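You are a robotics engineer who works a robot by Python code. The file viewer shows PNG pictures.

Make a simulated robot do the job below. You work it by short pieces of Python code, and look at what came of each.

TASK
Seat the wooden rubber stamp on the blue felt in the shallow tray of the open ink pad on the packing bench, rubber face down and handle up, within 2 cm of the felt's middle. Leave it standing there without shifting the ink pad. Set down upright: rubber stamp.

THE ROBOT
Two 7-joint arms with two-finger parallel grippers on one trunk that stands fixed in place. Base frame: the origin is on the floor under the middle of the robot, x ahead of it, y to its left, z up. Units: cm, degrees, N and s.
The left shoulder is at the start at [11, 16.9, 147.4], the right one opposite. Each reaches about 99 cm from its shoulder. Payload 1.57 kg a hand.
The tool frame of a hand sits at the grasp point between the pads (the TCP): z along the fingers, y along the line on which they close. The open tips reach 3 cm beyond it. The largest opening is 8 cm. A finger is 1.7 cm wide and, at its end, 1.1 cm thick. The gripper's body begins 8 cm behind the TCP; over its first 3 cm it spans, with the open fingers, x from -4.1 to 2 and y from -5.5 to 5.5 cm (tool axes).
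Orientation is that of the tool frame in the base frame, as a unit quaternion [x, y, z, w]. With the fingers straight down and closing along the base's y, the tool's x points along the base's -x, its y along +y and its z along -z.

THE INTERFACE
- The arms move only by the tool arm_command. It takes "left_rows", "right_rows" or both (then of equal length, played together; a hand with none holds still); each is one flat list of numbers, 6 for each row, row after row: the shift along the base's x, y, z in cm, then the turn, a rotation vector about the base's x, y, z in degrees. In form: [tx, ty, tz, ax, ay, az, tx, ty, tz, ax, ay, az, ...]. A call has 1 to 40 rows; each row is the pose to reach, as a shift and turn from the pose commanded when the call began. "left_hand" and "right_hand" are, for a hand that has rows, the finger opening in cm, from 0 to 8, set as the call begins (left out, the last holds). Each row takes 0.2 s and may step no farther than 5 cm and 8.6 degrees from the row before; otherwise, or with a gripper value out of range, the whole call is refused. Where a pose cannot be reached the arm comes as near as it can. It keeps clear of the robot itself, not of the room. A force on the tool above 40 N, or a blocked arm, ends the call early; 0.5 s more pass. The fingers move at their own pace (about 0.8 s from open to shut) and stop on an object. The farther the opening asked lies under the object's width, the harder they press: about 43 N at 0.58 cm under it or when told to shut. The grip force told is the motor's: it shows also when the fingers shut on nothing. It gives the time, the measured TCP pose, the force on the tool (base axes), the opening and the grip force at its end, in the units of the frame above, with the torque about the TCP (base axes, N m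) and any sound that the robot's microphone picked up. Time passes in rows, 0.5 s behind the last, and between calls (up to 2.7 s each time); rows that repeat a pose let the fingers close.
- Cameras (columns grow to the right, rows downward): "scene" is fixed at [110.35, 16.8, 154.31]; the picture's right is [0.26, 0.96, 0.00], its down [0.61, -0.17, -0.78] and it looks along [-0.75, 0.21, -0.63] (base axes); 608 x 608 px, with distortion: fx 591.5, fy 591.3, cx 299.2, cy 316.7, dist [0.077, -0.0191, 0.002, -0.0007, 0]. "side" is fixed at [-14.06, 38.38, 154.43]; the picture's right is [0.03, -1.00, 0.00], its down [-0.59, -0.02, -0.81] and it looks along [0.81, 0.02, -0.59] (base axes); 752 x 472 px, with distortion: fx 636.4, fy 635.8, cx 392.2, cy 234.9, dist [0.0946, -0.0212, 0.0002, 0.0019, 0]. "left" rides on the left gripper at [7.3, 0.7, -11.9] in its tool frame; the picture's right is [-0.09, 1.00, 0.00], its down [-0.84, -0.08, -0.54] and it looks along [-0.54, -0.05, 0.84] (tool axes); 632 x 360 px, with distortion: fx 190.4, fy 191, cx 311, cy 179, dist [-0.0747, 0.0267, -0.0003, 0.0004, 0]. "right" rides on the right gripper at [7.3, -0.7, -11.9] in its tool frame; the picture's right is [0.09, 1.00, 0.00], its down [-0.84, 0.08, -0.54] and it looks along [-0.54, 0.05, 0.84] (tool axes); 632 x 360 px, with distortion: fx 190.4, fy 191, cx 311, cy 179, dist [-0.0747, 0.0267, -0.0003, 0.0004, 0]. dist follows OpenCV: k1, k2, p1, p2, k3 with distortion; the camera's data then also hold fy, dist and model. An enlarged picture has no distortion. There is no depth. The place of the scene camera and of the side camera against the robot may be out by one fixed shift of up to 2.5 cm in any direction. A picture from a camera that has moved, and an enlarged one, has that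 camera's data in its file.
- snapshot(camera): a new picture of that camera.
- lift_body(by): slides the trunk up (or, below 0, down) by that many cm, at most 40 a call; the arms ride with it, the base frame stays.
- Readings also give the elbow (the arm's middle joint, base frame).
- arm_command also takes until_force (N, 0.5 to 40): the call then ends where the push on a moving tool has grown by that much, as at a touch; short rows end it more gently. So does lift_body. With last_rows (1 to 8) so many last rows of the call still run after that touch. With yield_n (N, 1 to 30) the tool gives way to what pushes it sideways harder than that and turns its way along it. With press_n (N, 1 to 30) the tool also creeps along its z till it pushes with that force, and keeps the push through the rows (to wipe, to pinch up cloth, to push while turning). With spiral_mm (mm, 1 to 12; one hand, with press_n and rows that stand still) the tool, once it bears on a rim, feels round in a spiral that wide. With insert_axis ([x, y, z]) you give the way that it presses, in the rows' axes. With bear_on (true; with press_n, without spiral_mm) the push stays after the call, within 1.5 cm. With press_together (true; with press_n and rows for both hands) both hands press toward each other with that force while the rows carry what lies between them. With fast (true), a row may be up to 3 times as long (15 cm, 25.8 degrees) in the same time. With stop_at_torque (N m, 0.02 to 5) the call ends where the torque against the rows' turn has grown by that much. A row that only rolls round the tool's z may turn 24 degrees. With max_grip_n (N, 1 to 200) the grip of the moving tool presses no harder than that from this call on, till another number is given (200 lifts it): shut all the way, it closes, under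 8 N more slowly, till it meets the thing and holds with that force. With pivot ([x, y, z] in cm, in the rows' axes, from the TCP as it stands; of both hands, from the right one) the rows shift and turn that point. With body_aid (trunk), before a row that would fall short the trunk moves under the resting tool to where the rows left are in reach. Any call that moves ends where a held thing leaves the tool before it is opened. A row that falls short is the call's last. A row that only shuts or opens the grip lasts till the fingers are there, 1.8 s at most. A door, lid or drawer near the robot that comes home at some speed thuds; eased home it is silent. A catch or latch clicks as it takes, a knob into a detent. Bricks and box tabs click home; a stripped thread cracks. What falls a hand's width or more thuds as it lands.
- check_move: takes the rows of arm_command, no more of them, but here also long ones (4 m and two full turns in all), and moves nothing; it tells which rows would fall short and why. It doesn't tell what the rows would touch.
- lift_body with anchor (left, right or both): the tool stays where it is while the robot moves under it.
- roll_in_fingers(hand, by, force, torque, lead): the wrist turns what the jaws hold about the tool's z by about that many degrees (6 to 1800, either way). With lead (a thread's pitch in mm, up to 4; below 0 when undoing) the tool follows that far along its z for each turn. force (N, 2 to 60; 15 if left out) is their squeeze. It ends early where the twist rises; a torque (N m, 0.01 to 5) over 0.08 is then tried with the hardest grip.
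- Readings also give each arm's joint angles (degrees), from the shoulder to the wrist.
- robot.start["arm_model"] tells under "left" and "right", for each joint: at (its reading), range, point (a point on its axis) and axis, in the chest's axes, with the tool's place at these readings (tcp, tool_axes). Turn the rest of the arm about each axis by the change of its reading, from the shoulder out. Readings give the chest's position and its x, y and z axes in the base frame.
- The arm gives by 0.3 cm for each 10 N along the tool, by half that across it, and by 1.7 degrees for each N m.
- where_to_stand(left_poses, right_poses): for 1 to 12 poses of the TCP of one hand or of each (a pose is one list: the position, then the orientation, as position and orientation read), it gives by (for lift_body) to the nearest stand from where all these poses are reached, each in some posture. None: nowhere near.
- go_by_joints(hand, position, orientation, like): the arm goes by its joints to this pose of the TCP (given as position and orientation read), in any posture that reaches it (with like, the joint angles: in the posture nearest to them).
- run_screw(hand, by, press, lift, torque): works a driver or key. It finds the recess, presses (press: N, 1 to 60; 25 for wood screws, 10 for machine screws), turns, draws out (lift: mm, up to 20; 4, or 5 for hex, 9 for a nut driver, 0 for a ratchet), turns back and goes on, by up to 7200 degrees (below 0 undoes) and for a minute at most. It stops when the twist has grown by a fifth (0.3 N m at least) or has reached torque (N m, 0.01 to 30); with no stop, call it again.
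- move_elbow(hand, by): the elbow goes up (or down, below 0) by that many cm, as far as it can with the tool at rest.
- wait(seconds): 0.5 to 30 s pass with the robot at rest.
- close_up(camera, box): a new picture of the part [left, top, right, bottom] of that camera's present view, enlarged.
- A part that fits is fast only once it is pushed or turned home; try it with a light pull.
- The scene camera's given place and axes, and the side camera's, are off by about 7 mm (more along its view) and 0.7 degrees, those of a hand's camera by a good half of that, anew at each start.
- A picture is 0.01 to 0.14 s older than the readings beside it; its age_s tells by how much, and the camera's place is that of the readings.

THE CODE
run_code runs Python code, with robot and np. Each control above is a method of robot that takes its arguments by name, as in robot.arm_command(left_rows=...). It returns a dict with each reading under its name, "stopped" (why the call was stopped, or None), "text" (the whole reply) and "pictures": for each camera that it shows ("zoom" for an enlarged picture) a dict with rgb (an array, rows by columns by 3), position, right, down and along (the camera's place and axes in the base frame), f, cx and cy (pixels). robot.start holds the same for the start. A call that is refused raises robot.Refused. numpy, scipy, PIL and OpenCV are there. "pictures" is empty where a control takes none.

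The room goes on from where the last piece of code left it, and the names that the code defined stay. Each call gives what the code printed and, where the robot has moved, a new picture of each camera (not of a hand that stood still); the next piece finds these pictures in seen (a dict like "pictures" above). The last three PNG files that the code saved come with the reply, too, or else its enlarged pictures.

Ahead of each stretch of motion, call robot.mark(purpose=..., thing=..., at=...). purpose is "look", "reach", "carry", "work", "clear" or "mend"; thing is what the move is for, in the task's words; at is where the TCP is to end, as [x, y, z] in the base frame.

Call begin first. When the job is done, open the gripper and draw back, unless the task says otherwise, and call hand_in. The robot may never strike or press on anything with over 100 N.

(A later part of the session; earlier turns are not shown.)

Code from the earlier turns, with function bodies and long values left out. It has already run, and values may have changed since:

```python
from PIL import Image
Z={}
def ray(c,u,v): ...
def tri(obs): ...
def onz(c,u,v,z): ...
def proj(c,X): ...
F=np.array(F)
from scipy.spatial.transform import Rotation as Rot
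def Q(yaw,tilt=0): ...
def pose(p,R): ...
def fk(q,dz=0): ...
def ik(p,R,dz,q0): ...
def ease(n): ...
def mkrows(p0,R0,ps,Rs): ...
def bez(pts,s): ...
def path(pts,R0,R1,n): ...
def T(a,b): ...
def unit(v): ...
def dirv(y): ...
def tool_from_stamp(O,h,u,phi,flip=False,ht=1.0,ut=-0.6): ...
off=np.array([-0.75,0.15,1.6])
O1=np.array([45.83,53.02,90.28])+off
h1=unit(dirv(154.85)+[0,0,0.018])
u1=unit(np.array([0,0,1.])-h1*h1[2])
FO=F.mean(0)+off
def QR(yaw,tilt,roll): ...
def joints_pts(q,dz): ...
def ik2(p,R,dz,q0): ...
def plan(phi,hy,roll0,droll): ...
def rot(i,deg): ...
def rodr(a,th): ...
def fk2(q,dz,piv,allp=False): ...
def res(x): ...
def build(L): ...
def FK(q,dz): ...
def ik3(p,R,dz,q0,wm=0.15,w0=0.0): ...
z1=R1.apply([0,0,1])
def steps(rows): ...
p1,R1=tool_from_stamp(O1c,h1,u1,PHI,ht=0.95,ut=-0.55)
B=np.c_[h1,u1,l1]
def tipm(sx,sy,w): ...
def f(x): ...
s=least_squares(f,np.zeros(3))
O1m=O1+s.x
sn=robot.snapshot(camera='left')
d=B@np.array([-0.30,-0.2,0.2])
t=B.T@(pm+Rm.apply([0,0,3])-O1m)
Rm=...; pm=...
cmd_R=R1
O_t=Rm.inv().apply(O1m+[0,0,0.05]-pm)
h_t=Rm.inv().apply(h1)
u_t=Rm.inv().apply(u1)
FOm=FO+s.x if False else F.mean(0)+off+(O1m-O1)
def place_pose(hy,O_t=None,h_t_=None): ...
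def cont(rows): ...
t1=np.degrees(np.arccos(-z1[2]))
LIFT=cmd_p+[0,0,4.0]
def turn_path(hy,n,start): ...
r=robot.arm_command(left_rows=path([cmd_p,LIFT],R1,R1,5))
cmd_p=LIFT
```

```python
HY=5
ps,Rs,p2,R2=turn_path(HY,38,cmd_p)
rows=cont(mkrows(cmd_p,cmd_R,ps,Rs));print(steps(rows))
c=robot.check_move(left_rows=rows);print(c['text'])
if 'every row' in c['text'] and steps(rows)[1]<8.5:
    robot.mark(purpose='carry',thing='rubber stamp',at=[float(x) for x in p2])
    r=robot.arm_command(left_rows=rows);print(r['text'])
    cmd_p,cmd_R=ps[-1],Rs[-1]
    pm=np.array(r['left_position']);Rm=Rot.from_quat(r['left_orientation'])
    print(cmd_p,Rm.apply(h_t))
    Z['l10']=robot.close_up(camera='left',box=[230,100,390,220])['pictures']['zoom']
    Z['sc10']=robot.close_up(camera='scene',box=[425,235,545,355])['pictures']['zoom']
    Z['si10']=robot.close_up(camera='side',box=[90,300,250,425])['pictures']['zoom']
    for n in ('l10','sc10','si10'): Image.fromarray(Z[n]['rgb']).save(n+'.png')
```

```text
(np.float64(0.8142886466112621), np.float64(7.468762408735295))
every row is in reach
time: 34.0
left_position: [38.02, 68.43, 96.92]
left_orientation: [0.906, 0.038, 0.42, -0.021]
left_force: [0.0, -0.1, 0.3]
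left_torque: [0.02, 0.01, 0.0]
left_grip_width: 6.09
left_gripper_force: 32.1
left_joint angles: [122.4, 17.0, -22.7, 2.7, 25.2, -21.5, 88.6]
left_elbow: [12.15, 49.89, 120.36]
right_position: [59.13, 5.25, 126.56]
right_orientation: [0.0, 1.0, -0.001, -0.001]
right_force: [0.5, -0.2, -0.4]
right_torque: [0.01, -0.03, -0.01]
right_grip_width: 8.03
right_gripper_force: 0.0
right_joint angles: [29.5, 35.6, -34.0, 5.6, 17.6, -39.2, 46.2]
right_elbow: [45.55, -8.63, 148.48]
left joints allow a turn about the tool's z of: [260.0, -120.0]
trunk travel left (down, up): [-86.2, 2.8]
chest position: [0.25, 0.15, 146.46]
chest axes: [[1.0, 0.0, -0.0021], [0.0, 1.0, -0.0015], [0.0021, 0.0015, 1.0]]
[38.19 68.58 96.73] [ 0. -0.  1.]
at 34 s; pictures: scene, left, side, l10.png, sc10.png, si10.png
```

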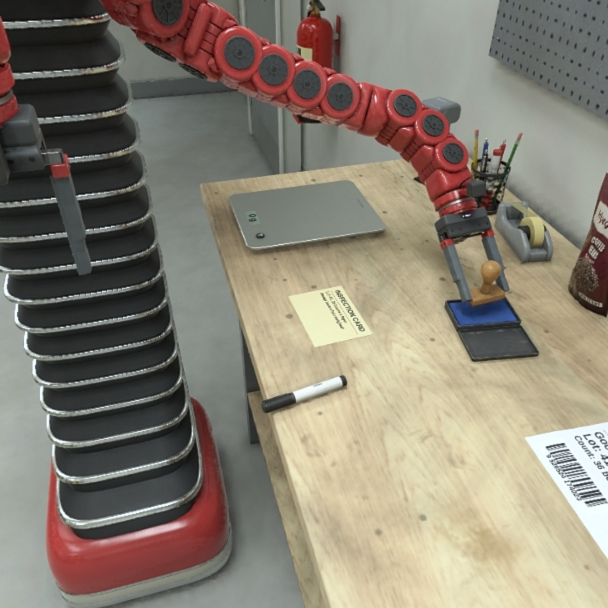

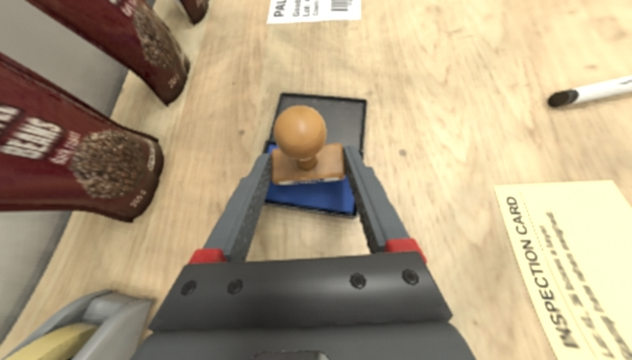

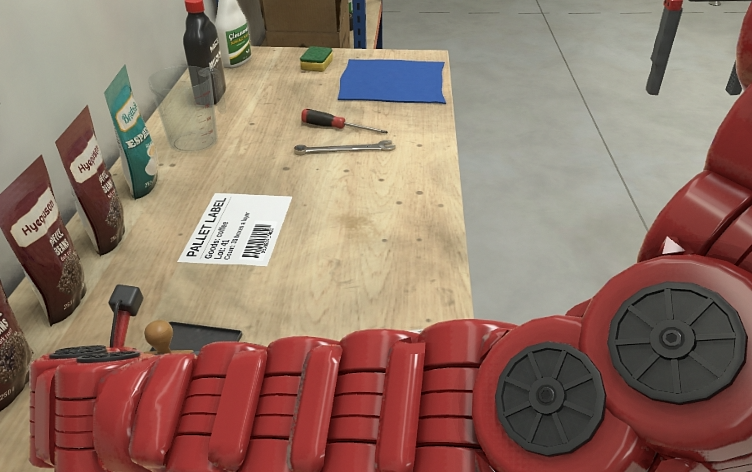

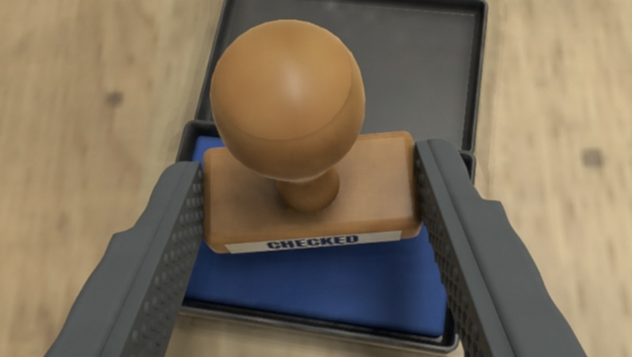

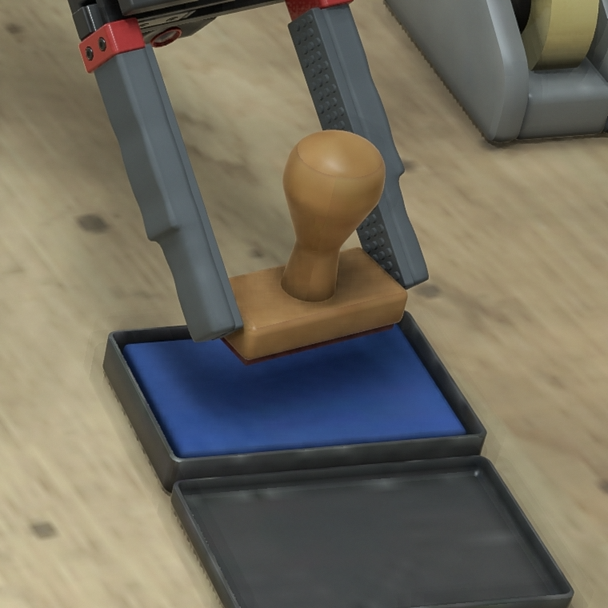

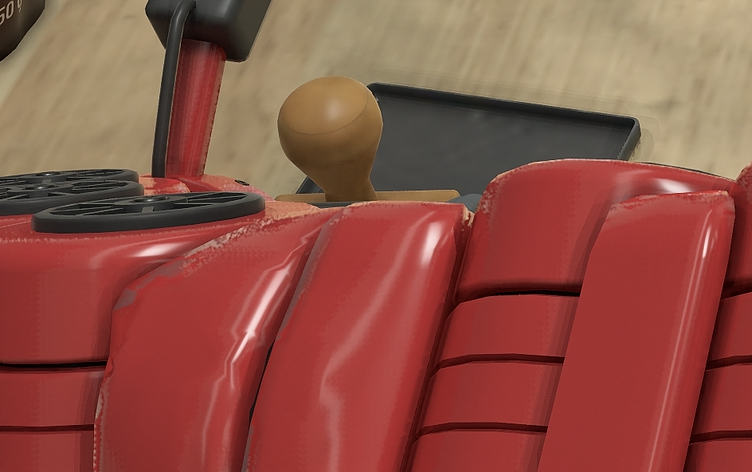

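```python
K,e=tri([(Z['sc10'],334,179),(Z['si10'],330,127)]);print('knob',K,e,'rubber minus felt middle',K-[0,0,5.94]-F.mean(0))
print('by kinematics',pm+Rm.apply(O_t)-FOm)
print(robot.check_move(left_rows=[0.2,0.15,-1.5,0,0,0,0.2,0.15,-3.2,0,0,0])['text'])
```

```text
knob [40.85 68.33 98.89] [0.06, 0.06] rubber minus felt middle [-0.02 -0.32  2.79]
by kinematics [-0.18 -0.14  2.69]
every row is in reach
at 34 s; pictures: scene, side
```

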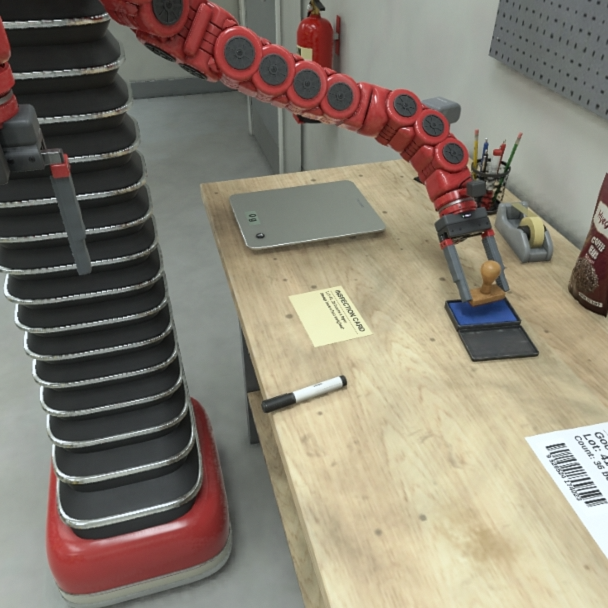

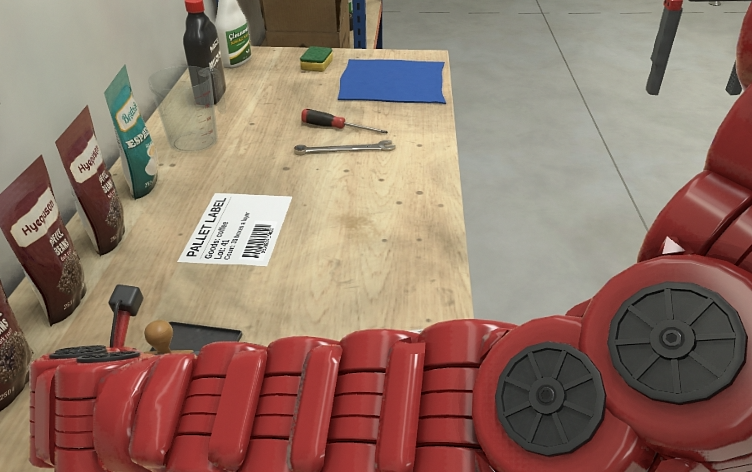

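```python
zs=[0.4,0.9,1.4,1.8,2.1,2.3,2.45,2.6,2.72,2.84,2.96,3.08,3.2,3.32]
rows=[]
for z in zs:
    k=min(1,z/1.8);rows+=[0.05*k,0.25*k,-z,0,0,0]
robot.mark(purpose='carry',thing='rubber stamp',at=[float(x) for x in pm+[0.05,0.25,-2.8]])
r=robot.arm_command(left_rows=rows,until_force=2.5);print(r['text'])
pm2=np.array(r['left_position']);print(pm2-pm)
Z['l11']=robot.close_up(camera='left',box=[230,100,390,220])['pictures']['zoom']
Z['sc11']=robot.close_up(camera='scene',box=[430,250,535,355])['pictures']['zoom']
for n in ('l11','sc11'): Image.fromarray(Z[n]['rgb']).save(n+'.png')
```

```text
time: 36.8
left_position: [38.16, 68.78, 94.33]
left_orientation: [0.906, 0.038, 0.42, -0.021]
left_force: [0.5, -0.5, 0.6]
left_torque: [-0.03, 0.01, 0.0]
left_grip_width: 6.09
left_gripper_force: 32.3
left_joint angles: [110.5, 17.6, -15.6, 2.8, 34.8, -21.2, 83.9]
left_elbow: [12.87, 50.36, 119.44]
right_position: [59.13, 5.26, 126.56]
right_orientation: [0.0, 1.0, -0.001, -0.001]
right_force: [0.1, -0.1, -0.6]
right_torque: [0.02, 0.01, -0.01]
right_grip_width: 8.03
right_gripper_force: 0.0
right_joint angles: [29.5, 35.6, -34.0, 5.6, 17.6, -39.3, 46.2]
right_elbow: [45.55, -8.63, 148.48]
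left joints allow a turn about the tool's z of: [260.0, -120.0]
trunk travel left (down, up): [-86.5, 2.5]
chest position: [0.27, 0.15, 146.45]
chest axes: [[1.0, 0.0, -0.0022], [0.0, 1.0, -0.0015], [0.0022, 0.0015, 1.0]]
stopped in row 11 (left hand): the force on the tool changed by as much as was asked; the commanded pose now lies on the row's line, as far along as the tool got
[ 0.14  0.35 -2.59]
at 37 s; pictures: scene, left, side, l11.png, sc11.png
```

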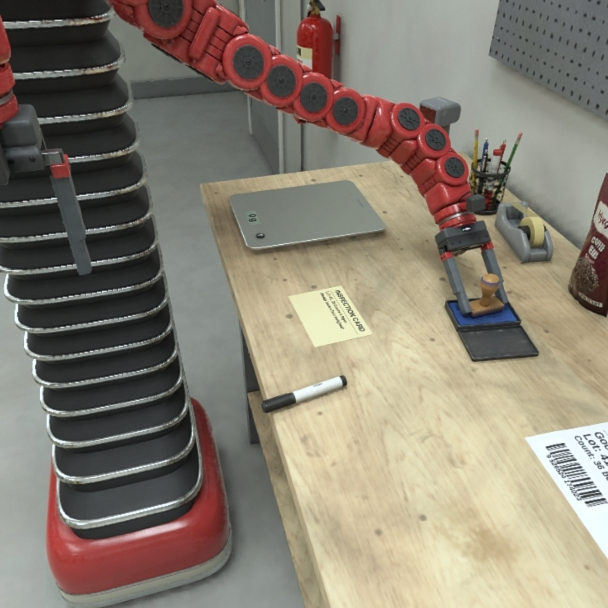

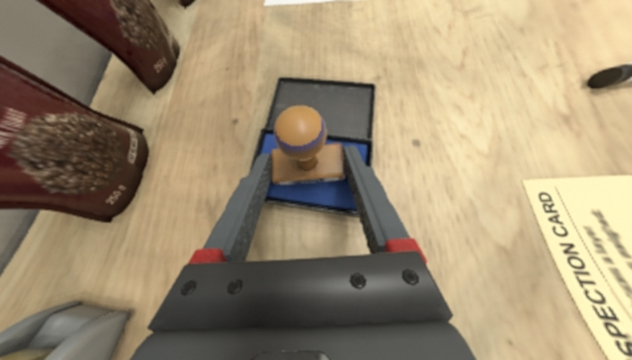

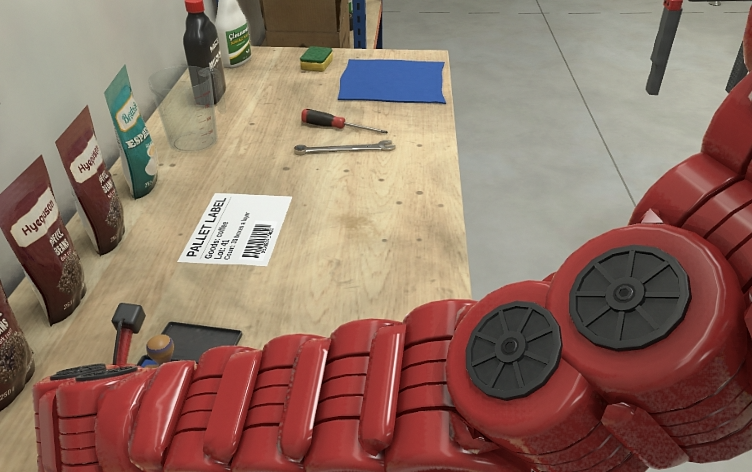

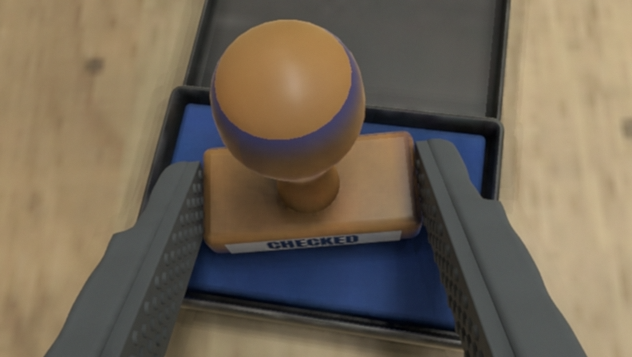

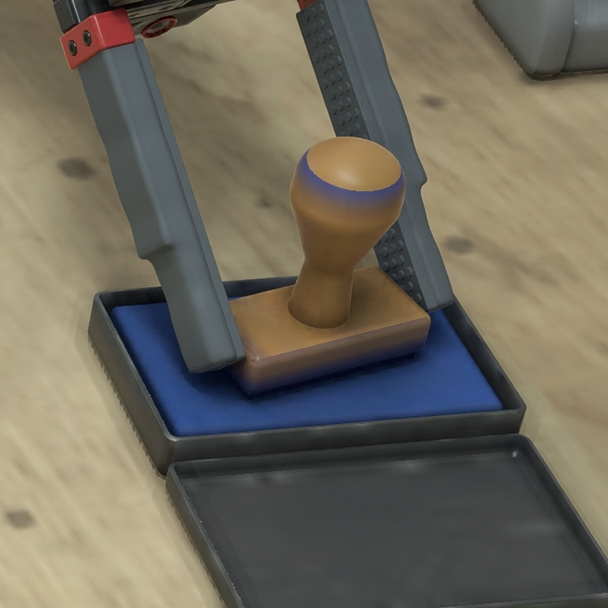

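```python
Rm=Rot.from_quat(r['left_orientation']);z2=Rm.apply([0,0,1])
END=pm2-7*z2+[0,0,8]
rows=path([pm2,pm2-3*z2+[0,0,2],END],Rm,Rm,9)
c=robot.check_move(left_rows=rows);print(c['text'],steps(rows))
robot.mark(purpose='clear',thing='rubber stamp',at=[float(x) for x in END])
r=robot.arm_command(left_rows=[0]*6,left_hand=7.3);print(r['left_grip_width'],r['left_force'],r['stopped'])
if 'every row' in c['text'] and r['left_grip_width']>7:
    r=robot.arm_command(left_rows=rows);print(r['text'])
Z['l12']=robot.close_up(camera='left',box=[230,40,390,160])['pictures']['zoom']
Z['sc12']=robot.close_up(camera='scene',box=[430,255,550,375])['pictures']['zoom']
Z['si12']=robot.close_up(camera='side',box=[90,300,250,425])['pictures']['zoom']
for n in ('l12','sc12','si12'): Image.fromarray(Z[n]['rgb']).save(n+'.png')
```

```text
every row is in reach (np.float64(2.2134613165808874), np.float64(0.0))
7.28 [-0.3, -0.4, -0.6] None
time: 39.6
left_position: [32.91, 68.35, 106.76]
left_orientation: [0.907, 0.039, 0.419, -0.021]
left_force: [-0.3, -0.1, 0.9]
left_torque: [0.01, -0.01, -0.02]
left_grip_width: 7.28
left_gripper_force: 0.0
left_joint angles: [116.7, 11.8, -21.4, 17.1, 16.7, -35.4, 100.1]
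left_elbow: [13.0, 46.75, 120.36]
right_position: [59.12, 5.25, 126.56]
right_orientation: [0.0, 1.0, -0.001, -0.001]
right_force: [-0.1, 0.6, -0.2]
right_torque: [0.01, 0.0, 0.02]
right_grip_width: 8.03
right_gripper_force: 0.0
right_joint angles: [29.5, 35.6, -34.1, 5.6, 17.5, -39.2, 46.1]
right_elbow: [45.65, -8.66, 148.87]
left joints allow a turn about the tool's z of: [280.0, -70.0]
trunk travel left (down, up): [-86.5, 2.5]
chest position: [0.26, 0.3, 146.62]
chest axes: [[1.0, 0.0, -0.002], [0.0, 1.0, -0.0014], [0.002, 0.0014, 1.0]]
at 40 s; pictures: scene, left, side, l12.png, sc12.png, si12.png
```

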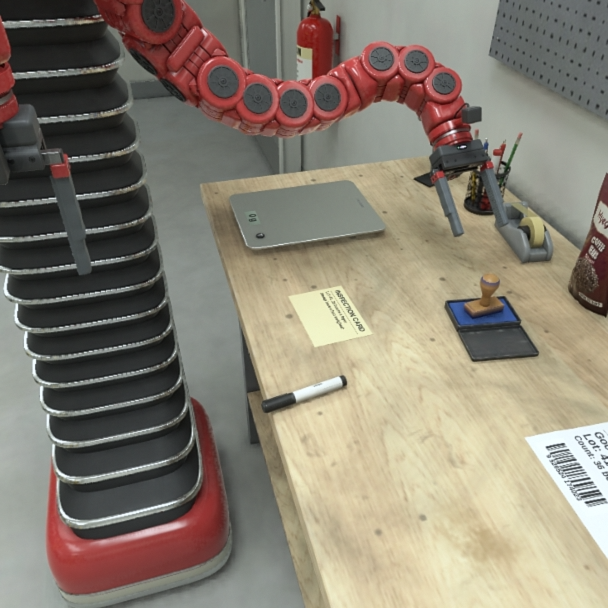

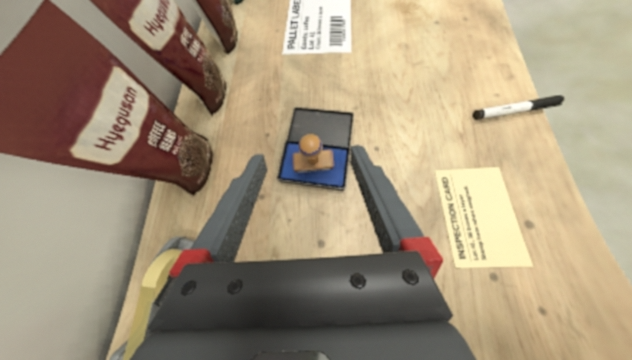

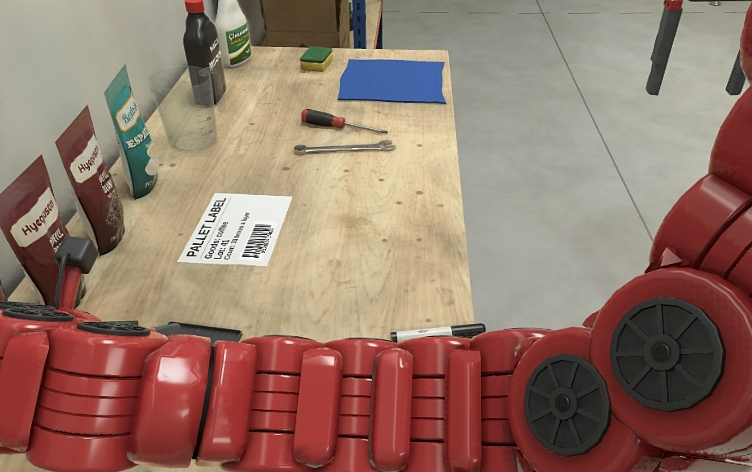

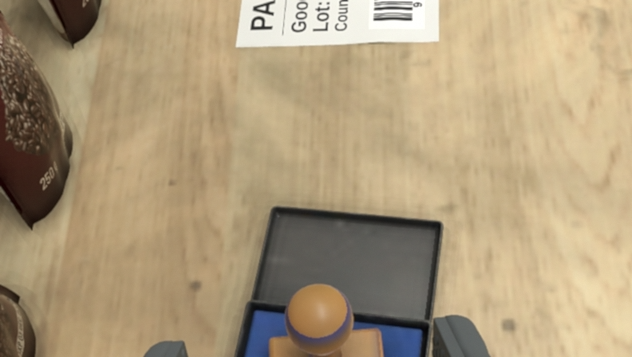

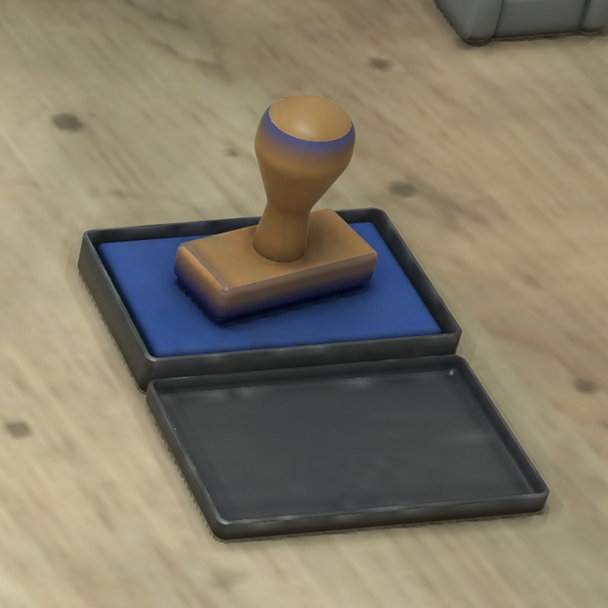

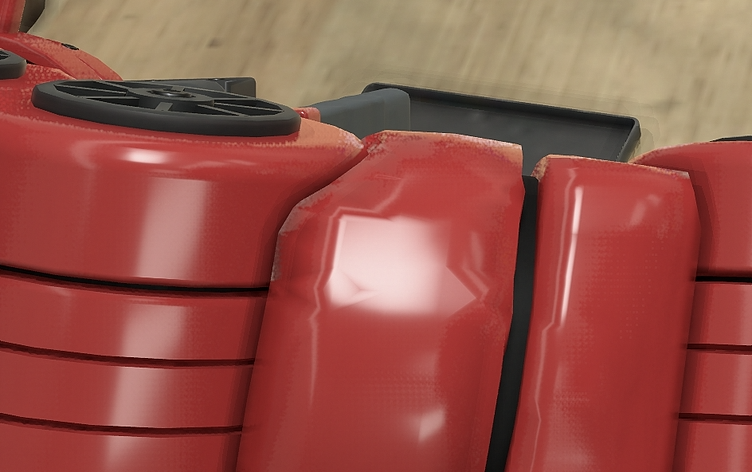

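```python
Fn=np.array([onz(Z['sc12'],*uv,90.16) for uv in [(99,243),(441,333),(156,356)]]);print(Fn-F[[0,2,3]])
print('knob offset',onz(Z['sc12'],305,145,90.16+5.94)-F.mean(0),'neck offset',onz(Z['sc12'],280,243,90.16+1.6)-F.mean(0))
a=robot.start['pictures']['scene']['rgb'];b=seen['scene']['rgb']
Image.fromarray(np.hstack([a,b])).save('cmp.png')
```

```text
[[-0.05  0.18  0.  ]
 [-0.03  0.04 -0.02]
 [-0.01  0.06  0.01]]
knob offset [-0.07  0.24  5.94] neck offset [-0.36  0.43  1.6 ]
at 40 s; pictures: cmp.png
```

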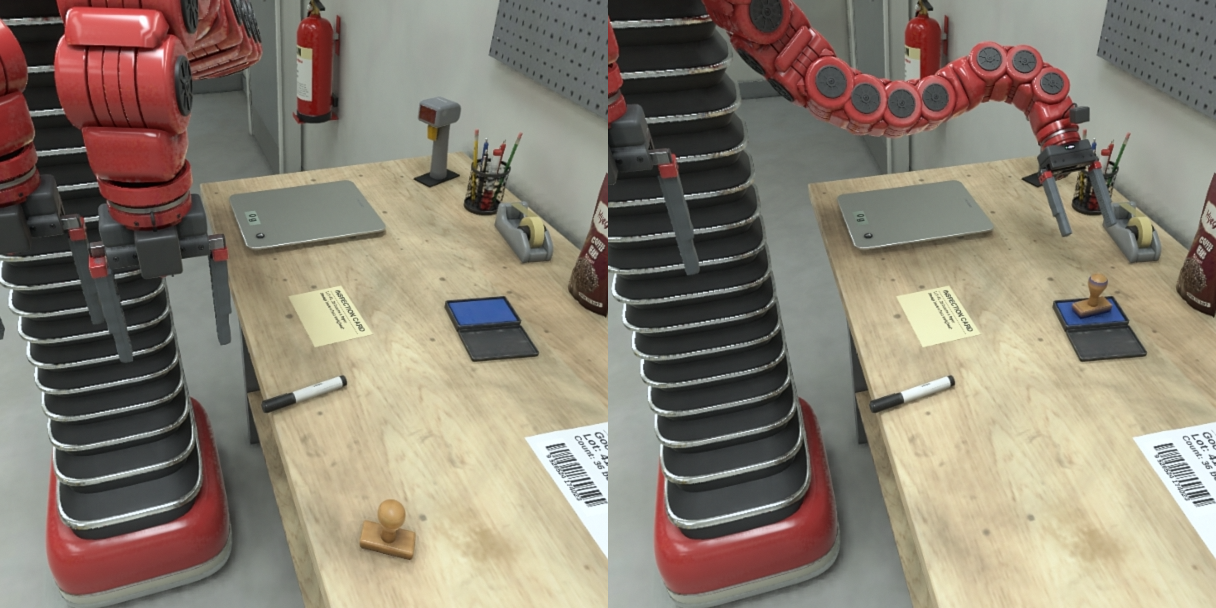

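Request:
hand_in()

```text
Handed in.
```

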